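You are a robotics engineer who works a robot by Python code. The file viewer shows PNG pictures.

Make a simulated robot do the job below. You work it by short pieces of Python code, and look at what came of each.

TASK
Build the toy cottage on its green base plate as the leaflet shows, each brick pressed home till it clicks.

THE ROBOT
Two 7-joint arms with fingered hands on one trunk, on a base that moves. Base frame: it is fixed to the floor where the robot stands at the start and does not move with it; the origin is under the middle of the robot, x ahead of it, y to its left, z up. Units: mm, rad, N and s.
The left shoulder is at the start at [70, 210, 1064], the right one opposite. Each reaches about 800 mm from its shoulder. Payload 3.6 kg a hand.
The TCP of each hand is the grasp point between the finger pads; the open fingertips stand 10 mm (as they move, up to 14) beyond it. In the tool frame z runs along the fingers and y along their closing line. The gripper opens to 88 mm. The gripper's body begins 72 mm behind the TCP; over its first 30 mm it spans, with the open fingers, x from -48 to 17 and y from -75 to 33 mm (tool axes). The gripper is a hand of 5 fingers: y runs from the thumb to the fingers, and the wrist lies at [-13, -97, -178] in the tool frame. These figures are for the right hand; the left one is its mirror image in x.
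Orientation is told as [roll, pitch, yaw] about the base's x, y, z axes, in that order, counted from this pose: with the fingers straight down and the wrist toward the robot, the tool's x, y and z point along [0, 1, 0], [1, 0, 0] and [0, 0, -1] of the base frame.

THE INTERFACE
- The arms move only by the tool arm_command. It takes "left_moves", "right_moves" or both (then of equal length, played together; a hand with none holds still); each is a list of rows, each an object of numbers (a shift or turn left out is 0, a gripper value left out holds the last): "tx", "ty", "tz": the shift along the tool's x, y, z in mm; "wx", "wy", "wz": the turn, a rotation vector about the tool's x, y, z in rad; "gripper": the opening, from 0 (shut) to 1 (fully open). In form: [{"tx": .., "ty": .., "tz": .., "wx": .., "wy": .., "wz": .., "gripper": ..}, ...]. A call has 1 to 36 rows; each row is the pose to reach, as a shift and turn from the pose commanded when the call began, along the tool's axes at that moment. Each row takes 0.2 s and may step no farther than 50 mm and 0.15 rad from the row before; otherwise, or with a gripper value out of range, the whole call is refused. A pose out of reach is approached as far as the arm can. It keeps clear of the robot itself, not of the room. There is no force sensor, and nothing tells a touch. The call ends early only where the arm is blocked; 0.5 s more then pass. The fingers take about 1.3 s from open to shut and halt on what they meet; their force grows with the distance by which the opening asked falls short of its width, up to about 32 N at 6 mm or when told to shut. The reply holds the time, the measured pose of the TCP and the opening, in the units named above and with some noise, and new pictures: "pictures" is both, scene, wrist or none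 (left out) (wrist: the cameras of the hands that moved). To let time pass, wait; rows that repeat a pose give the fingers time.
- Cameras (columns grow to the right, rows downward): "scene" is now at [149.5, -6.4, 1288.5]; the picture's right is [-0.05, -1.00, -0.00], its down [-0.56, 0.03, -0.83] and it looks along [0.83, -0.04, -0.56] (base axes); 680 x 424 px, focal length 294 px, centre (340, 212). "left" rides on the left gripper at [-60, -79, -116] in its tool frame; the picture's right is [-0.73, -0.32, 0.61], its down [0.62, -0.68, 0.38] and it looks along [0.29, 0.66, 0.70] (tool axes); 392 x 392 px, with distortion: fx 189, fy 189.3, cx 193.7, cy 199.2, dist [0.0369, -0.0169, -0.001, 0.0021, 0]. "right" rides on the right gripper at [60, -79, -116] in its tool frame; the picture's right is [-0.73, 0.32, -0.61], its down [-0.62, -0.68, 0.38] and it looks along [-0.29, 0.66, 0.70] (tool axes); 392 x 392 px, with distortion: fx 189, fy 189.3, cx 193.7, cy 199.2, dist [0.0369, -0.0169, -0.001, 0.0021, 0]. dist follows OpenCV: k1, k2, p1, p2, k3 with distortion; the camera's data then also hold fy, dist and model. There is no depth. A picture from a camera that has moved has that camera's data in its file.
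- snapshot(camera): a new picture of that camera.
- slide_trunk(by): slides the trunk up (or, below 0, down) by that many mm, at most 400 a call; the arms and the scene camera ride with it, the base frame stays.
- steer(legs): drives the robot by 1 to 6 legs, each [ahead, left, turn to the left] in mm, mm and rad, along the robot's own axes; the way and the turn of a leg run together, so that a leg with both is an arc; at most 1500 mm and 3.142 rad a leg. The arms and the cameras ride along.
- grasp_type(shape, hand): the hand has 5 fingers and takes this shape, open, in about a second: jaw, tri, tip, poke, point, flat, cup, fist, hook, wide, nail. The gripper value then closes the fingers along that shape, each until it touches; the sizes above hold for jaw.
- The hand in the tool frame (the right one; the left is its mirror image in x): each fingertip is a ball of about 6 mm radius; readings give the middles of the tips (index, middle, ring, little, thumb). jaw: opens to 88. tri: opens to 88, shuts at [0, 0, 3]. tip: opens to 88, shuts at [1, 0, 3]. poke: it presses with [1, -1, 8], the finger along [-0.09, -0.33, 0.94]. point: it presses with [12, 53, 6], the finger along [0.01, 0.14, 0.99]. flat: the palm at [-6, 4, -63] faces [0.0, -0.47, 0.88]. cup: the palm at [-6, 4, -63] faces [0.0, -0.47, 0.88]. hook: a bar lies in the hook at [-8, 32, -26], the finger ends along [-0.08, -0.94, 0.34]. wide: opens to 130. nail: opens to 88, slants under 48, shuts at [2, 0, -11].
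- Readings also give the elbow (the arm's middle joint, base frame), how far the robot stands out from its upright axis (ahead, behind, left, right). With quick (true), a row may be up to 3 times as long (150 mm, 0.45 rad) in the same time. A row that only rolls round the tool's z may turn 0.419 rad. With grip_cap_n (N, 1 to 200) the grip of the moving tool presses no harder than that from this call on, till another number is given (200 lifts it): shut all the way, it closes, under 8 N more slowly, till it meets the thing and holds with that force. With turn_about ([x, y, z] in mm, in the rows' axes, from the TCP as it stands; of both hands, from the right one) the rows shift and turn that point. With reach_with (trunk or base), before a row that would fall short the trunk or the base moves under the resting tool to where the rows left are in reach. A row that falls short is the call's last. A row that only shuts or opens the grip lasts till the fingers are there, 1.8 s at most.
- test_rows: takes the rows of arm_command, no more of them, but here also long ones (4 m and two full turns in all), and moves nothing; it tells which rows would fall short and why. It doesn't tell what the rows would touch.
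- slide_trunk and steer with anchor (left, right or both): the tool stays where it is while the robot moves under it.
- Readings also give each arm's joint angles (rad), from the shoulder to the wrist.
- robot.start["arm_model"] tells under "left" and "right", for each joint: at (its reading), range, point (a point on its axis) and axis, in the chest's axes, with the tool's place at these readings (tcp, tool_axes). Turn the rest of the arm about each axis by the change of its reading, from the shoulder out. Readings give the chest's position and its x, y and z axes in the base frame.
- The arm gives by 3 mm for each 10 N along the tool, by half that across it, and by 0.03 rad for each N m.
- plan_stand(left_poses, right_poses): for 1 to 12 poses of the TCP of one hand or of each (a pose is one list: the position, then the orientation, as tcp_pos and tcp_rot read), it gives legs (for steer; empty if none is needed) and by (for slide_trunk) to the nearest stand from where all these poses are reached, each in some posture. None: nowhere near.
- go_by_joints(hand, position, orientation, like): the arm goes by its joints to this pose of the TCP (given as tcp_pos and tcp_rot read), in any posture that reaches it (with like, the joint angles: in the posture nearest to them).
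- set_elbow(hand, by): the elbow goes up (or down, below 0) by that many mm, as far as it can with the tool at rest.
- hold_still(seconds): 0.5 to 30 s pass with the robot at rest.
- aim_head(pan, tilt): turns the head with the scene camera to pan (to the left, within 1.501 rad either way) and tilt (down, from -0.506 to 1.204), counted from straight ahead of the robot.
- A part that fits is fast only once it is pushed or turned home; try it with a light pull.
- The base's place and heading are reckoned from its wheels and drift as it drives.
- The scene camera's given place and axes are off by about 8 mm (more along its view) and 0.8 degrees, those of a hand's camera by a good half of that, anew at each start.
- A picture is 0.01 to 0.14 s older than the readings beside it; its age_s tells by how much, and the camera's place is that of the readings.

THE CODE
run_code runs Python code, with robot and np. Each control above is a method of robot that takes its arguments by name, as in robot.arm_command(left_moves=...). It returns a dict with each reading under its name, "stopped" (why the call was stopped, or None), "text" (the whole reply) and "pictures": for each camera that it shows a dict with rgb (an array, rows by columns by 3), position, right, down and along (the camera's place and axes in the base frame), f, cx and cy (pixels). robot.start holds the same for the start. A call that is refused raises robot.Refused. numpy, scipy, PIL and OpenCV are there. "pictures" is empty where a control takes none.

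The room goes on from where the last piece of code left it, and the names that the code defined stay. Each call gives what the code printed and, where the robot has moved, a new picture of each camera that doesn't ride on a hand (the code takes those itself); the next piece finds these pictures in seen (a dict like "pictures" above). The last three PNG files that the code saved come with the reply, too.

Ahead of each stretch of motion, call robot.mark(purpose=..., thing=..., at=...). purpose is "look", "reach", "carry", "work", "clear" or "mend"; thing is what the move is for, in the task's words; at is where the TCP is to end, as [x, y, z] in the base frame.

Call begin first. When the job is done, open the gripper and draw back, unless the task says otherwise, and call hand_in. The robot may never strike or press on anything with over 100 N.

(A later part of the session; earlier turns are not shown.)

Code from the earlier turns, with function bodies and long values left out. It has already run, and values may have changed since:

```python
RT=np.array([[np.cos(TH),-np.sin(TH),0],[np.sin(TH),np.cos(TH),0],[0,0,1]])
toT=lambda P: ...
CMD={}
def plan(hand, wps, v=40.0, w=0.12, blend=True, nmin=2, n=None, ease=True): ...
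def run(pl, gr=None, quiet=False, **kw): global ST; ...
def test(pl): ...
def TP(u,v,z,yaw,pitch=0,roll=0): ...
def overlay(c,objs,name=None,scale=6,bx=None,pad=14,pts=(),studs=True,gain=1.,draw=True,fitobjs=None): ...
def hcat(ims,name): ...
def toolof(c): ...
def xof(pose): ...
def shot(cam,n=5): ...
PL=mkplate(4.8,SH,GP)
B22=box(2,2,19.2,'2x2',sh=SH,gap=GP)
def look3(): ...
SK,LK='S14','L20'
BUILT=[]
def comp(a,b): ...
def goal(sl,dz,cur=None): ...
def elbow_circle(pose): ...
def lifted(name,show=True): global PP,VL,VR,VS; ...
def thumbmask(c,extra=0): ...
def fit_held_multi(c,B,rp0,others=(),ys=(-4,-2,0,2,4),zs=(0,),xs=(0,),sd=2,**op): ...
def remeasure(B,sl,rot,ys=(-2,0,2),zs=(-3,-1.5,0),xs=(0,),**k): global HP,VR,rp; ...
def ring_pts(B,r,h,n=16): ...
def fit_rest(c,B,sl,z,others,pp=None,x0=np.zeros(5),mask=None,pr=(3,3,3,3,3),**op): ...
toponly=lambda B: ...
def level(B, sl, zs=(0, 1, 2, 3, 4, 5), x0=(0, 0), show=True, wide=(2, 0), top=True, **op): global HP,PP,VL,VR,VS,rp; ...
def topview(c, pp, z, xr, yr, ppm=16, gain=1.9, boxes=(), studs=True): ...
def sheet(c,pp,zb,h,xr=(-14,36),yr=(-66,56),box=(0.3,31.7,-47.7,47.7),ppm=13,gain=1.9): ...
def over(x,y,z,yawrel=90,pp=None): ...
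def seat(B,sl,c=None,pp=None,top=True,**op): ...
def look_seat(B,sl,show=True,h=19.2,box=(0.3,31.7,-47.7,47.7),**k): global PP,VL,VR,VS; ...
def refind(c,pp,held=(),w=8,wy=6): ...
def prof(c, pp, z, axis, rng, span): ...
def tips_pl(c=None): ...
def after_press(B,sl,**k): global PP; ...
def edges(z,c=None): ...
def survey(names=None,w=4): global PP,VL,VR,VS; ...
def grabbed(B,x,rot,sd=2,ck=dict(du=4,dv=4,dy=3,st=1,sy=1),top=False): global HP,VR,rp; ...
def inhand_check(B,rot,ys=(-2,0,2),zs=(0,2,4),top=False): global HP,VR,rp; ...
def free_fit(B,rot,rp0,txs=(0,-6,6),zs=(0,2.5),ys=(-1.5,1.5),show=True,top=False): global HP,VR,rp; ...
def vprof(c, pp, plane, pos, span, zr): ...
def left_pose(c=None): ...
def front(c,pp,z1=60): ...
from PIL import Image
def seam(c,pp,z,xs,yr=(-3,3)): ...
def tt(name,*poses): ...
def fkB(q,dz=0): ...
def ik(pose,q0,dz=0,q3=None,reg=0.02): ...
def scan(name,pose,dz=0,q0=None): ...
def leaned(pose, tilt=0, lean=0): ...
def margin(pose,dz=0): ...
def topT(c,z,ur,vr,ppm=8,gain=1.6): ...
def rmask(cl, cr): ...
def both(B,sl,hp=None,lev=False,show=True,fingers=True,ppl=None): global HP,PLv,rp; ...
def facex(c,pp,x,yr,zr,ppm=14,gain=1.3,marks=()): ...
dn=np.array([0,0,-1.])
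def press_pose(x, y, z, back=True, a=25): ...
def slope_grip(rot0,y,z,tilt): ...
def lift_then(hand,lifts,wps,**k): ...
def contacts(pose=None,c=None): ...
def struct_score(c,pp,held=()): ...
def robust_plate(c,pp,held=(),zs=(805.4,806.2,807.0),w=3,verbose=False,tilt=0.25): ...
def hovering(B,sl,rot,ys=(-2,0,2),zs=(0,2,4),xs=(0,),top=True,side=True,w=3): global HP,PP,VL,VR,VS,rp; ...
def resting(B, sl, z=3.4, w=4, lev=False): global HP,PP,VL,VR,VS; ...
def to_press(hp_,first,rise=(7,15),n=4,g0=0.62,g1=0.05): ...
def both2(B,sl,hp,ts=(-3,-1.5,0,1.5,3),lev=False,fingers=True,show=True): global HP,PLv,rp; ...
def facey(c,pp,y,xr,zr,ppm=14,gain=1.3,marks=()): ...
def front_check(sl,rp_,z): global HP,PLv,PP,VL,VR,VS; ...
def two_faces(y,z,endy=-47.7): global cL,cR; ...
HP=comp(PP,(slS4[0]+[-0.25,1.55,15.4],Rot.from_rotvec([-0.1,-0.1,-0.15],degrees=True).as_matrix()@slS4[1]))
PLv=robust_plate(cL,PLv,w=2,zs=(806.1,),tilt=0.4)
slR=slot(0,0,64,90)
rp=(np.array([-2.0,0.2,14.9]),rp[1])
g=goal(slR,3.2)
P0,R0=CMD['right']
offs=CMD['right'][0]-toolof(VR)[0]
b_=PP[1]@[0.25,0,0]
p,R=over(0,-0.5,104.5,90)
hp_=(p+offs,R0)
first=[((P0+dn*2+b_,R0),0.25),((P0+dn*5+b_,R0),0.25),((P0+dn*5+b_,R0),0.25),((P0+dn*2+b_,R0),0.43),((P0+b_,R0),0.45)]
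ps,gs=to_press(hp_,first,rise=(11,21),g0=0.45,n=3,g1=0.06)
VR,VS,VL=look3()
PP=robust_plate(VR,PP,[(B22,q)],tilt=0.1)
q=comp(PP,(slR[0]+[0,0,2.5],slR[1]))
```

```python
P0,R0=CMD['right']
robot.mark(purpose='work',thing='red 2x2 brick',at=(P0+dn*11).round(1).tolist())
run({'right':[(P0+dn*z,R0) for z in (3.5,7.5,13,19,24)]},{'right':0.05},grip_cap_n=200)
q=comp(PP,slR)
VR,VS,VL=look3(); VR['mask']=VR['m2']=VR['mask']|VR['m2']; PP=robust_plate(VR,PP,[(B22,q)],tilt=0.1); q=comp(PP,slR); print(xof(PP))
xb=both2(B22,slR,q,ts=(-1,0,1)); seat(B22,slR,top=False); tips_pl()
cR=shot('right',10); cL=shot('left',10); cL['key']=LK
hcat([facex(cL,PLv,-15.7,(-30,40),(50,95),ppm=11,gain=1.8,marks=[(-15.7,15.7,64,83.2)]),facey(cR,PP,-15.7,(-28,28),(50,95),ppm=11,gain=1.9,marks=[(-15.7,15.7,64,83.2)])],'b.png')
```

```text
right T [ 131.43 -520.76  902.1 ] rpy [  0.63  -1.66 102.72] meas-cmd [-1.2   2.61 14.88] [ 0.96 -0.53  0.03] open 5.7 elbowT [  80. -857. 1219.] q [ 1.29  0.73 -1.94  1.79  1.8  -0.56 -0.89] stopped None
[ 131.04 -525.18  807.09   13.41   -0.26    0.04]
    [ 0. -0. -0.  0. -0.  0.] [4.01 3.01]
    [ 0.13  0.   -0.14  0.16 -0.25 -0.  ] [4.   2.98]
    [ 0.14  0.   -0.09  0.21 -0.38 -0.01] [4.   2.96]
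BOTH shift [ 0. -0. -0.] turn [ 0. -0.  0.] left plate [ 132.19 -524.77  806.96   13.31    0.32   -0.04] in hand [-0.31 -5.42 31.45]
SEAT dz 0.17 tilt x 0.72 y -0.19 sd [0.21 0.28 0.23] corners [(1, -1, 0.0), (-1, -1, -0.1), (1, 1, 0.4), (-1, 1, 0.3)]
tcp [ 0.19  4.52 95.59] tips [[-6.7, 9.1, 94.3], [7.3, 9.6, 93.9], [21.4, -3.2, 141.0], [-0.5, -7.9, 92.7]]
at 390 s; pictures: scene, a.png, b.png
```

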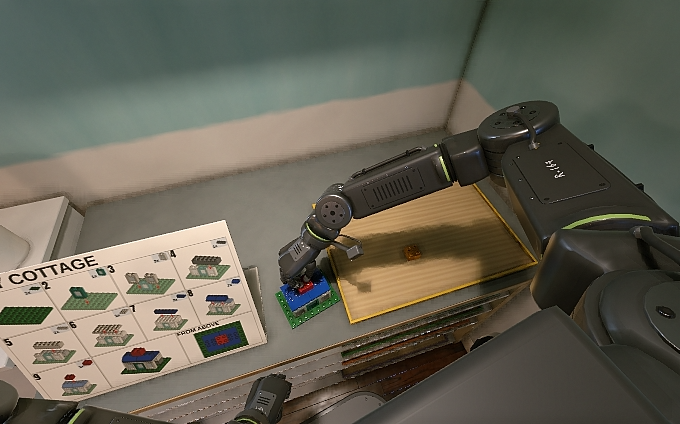

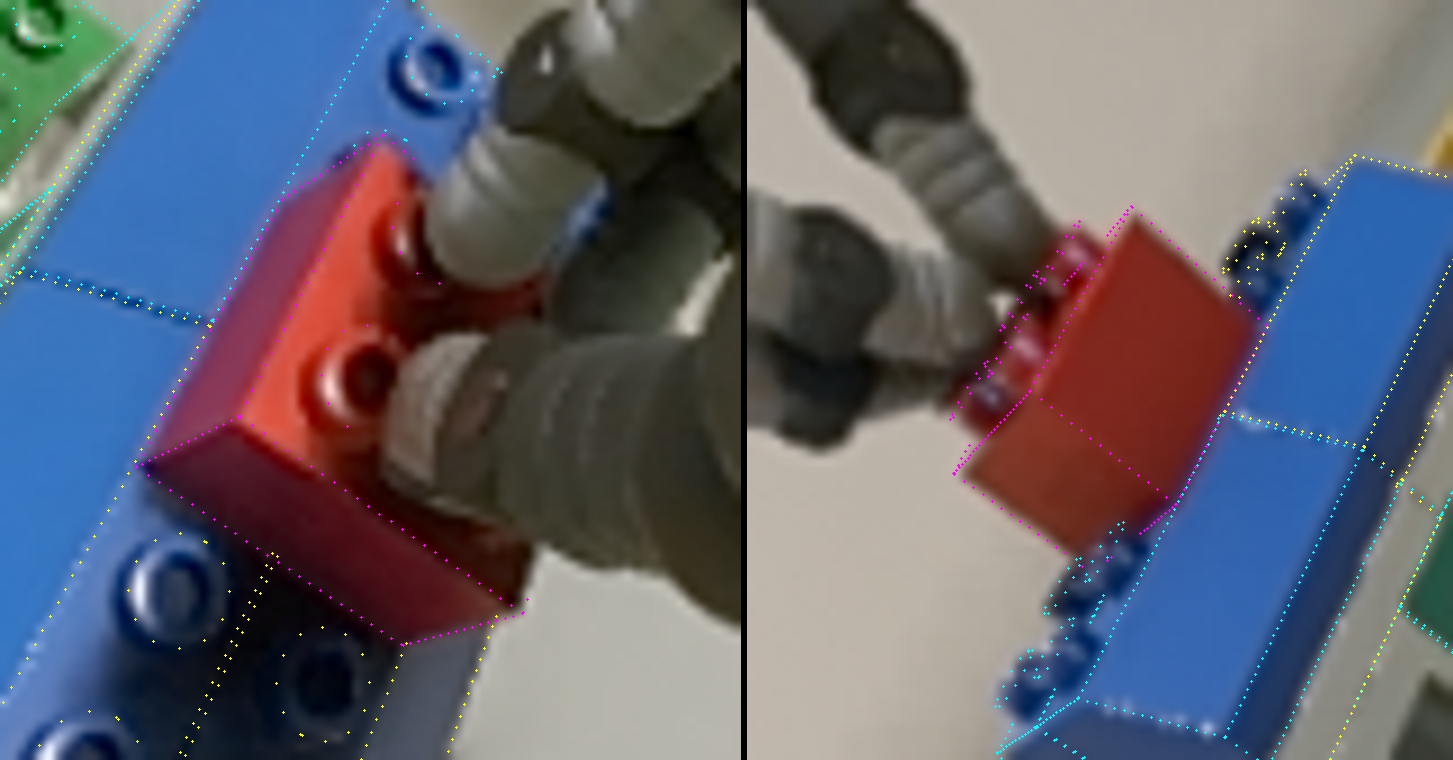

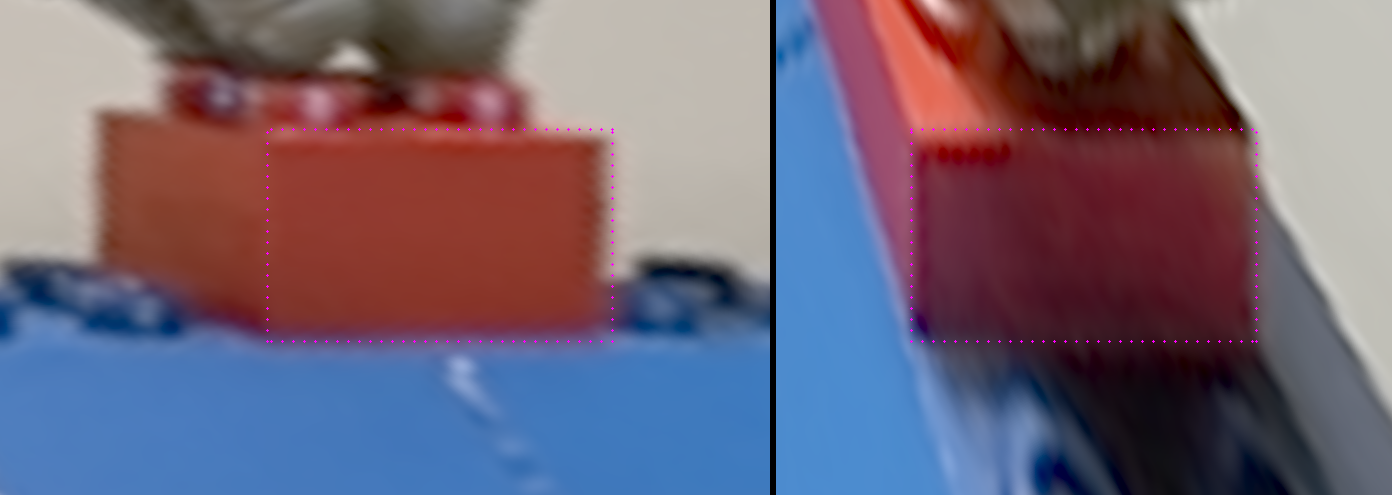

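```python
BUILT.append((B22,slR,'red'))
def U(c,s=1): 
    im=Image.fromarray(np.clip(c['rgb'],0,255).astype(np.uint8)); return im.resize((int(im.width*s),int(im.height*s)),Image.LANCZOS)
names=['S0','S1','S2','S3','S4','S5']
W=Image.new('RGB',(1360,424*3))
for i,n_ in enumerate(names): W.paste(U(globals()[n_]),((i%2)*680,(i//2)*424)); print(n_,toT(np.array(globals()[n_]['position'])).round())
W.save('a.png')
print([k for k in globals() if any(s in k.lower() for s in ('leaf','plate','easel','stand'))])
```

```text
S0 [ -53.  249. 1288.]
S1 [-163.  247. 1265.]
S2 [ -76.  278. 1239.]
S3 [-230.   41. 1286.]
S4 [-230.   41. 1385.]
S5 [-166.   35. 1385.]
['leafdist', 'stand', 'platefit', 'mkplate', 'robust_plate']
at 390 s; pictures: a.png
```

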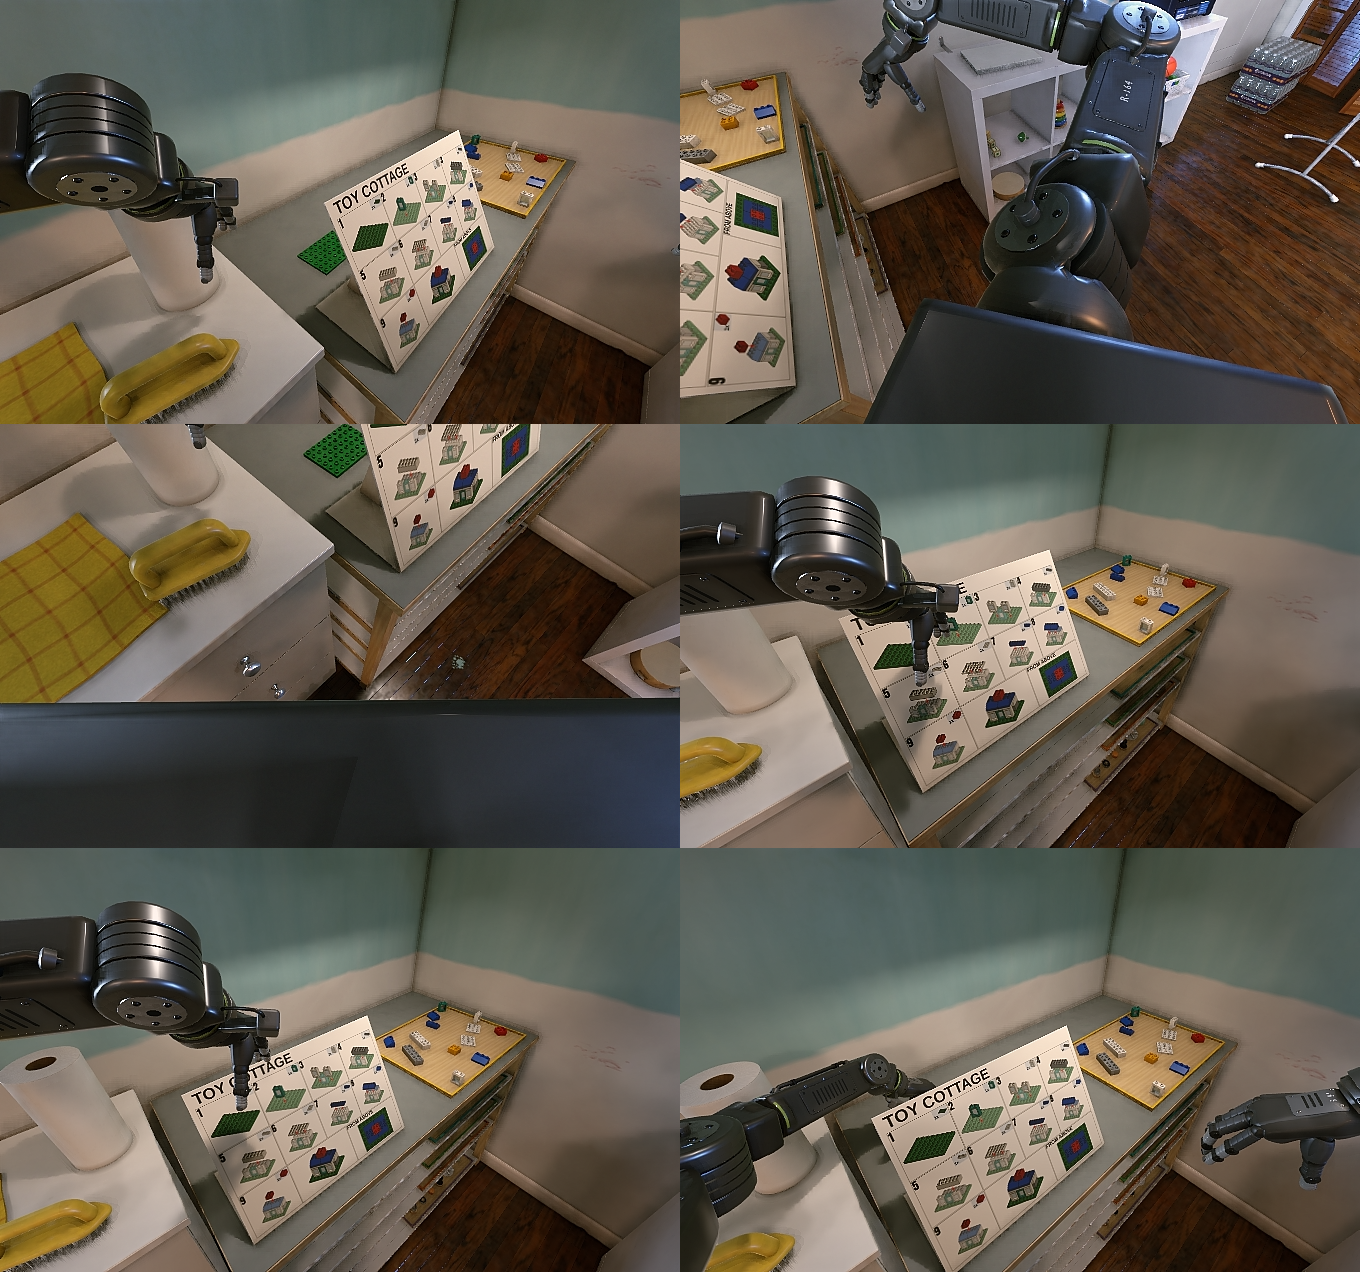

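```python
P0,R0=CMD['right']; end=TP(115,-690,965,100)
pl=lift_then('right',(8,18,32),[(P0+[0,0,48]+RT@[0,-10,0],R0),end],v=38,w=0.12); n=len(pl['right'])
r_=test(pl)
if 'every row is in reach' in r_['text']:
    robot.mark(purpose='clear',thing='toy cottage',at=end[0].round(1).tolist())
    run(pl,{'right':[0.05,0.05,0.05]+list(np.clip(np.linspace(0.2,1.2,n-3),0,1))})
    VR=shot('right',12); VR['mask']=VR['m2']=VR['mask']|thumbmask(VR,1); VL=shot('left',12); VL['key']=LK
    PP=robust_plate(VR,PP,w=6,tilt=0.15); PLv=robust_plate(VL,PLv,w=4,zs=(806.1,),tilt=0.4); print(xof(PP),xof(PLv))
    hcat([facex(VL,PLv,-31.7,(-62,84),(-8,98),ppm=6.5,gain=1.5),facey(VR,PP,-47.7,(-52,56),(-8,98),ppm=6.5,gain=1.7)],'a.png')
    objs=[(b,comp(PP,s_)) for b,s_,_ in BUILT][::-1]+[(PL,PP)]; objl=[(b,comp(PLv,s_)) for b,s_,_ in BUILT][::-1]+[(PL,PLv)]
    hcat([overlay(VR,objs,None,760,gain=1.3,pad=14,fitobjs=objs,draw=False),overlay(VL,objl,None,760,gain=1.3,pad=8,fitobjs=objl,draw=False)],'b.png')
```

```text
every row is in reach
right fingertips at the last pose, as now bent (base frame): [[914.0, -573.0, 962.0], [921.0, -561.0, 962.0], [938.0, -557.0, 1010.0], [945.0, -549.0, 1016.0], [930.0, -577.0, 961.0]]
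right T [ 109.67 -691.48  963.8 ] rpy [ -0.52  -0.34 100.14] meas-cmd [-5.33 -1.48 -1.2 ] [ 0.43 -0.45  0.14] open 82.2 elbowT [ -42. -982. 1265.] q [ 1.36  1.33 -1.87  2.06  1.94 -0.79 -1.2 ] stopped None
[ 131.7  -527.    807.38   13.12    0.08   -0.68] [ 132.23 -526.35  806.35   13.11    0.25   -0.09]
at 393 s; pictures: scene, a.png, b.png
```

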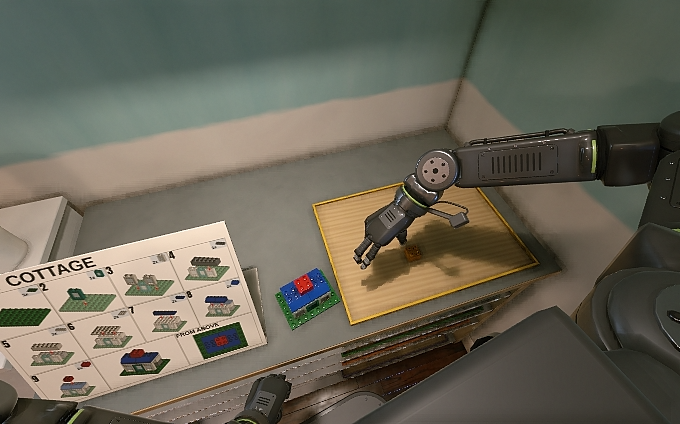

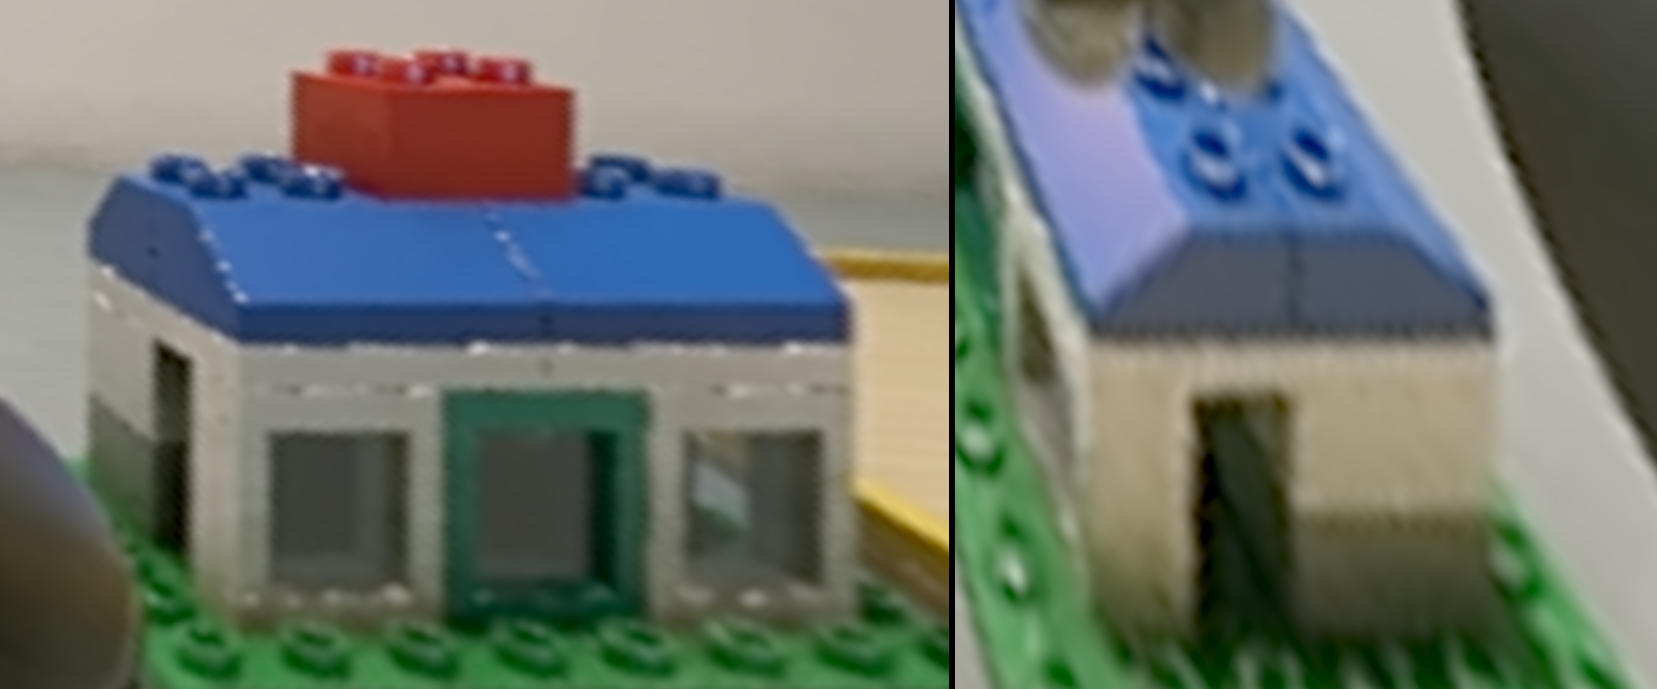

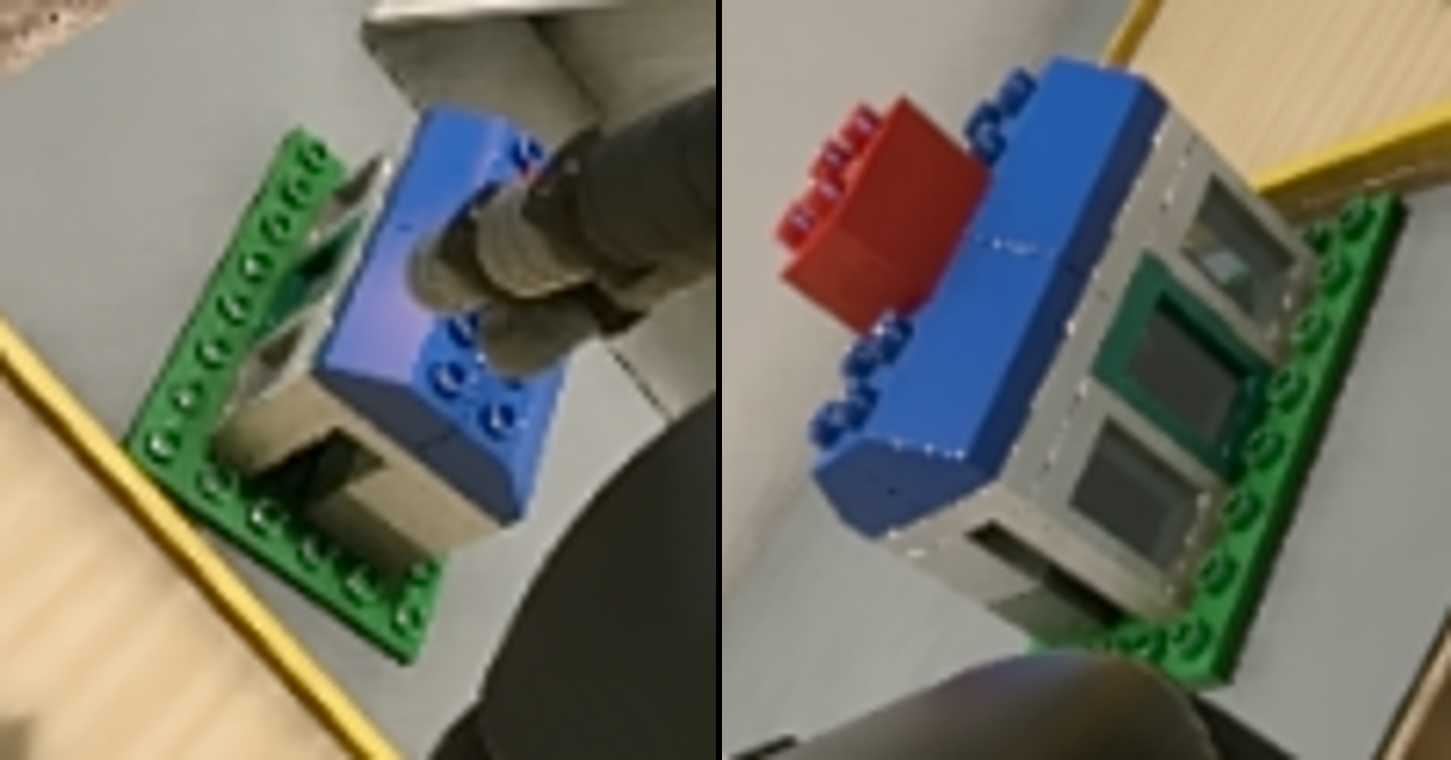

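Request:
hand_in()

```text
Handed in.
```

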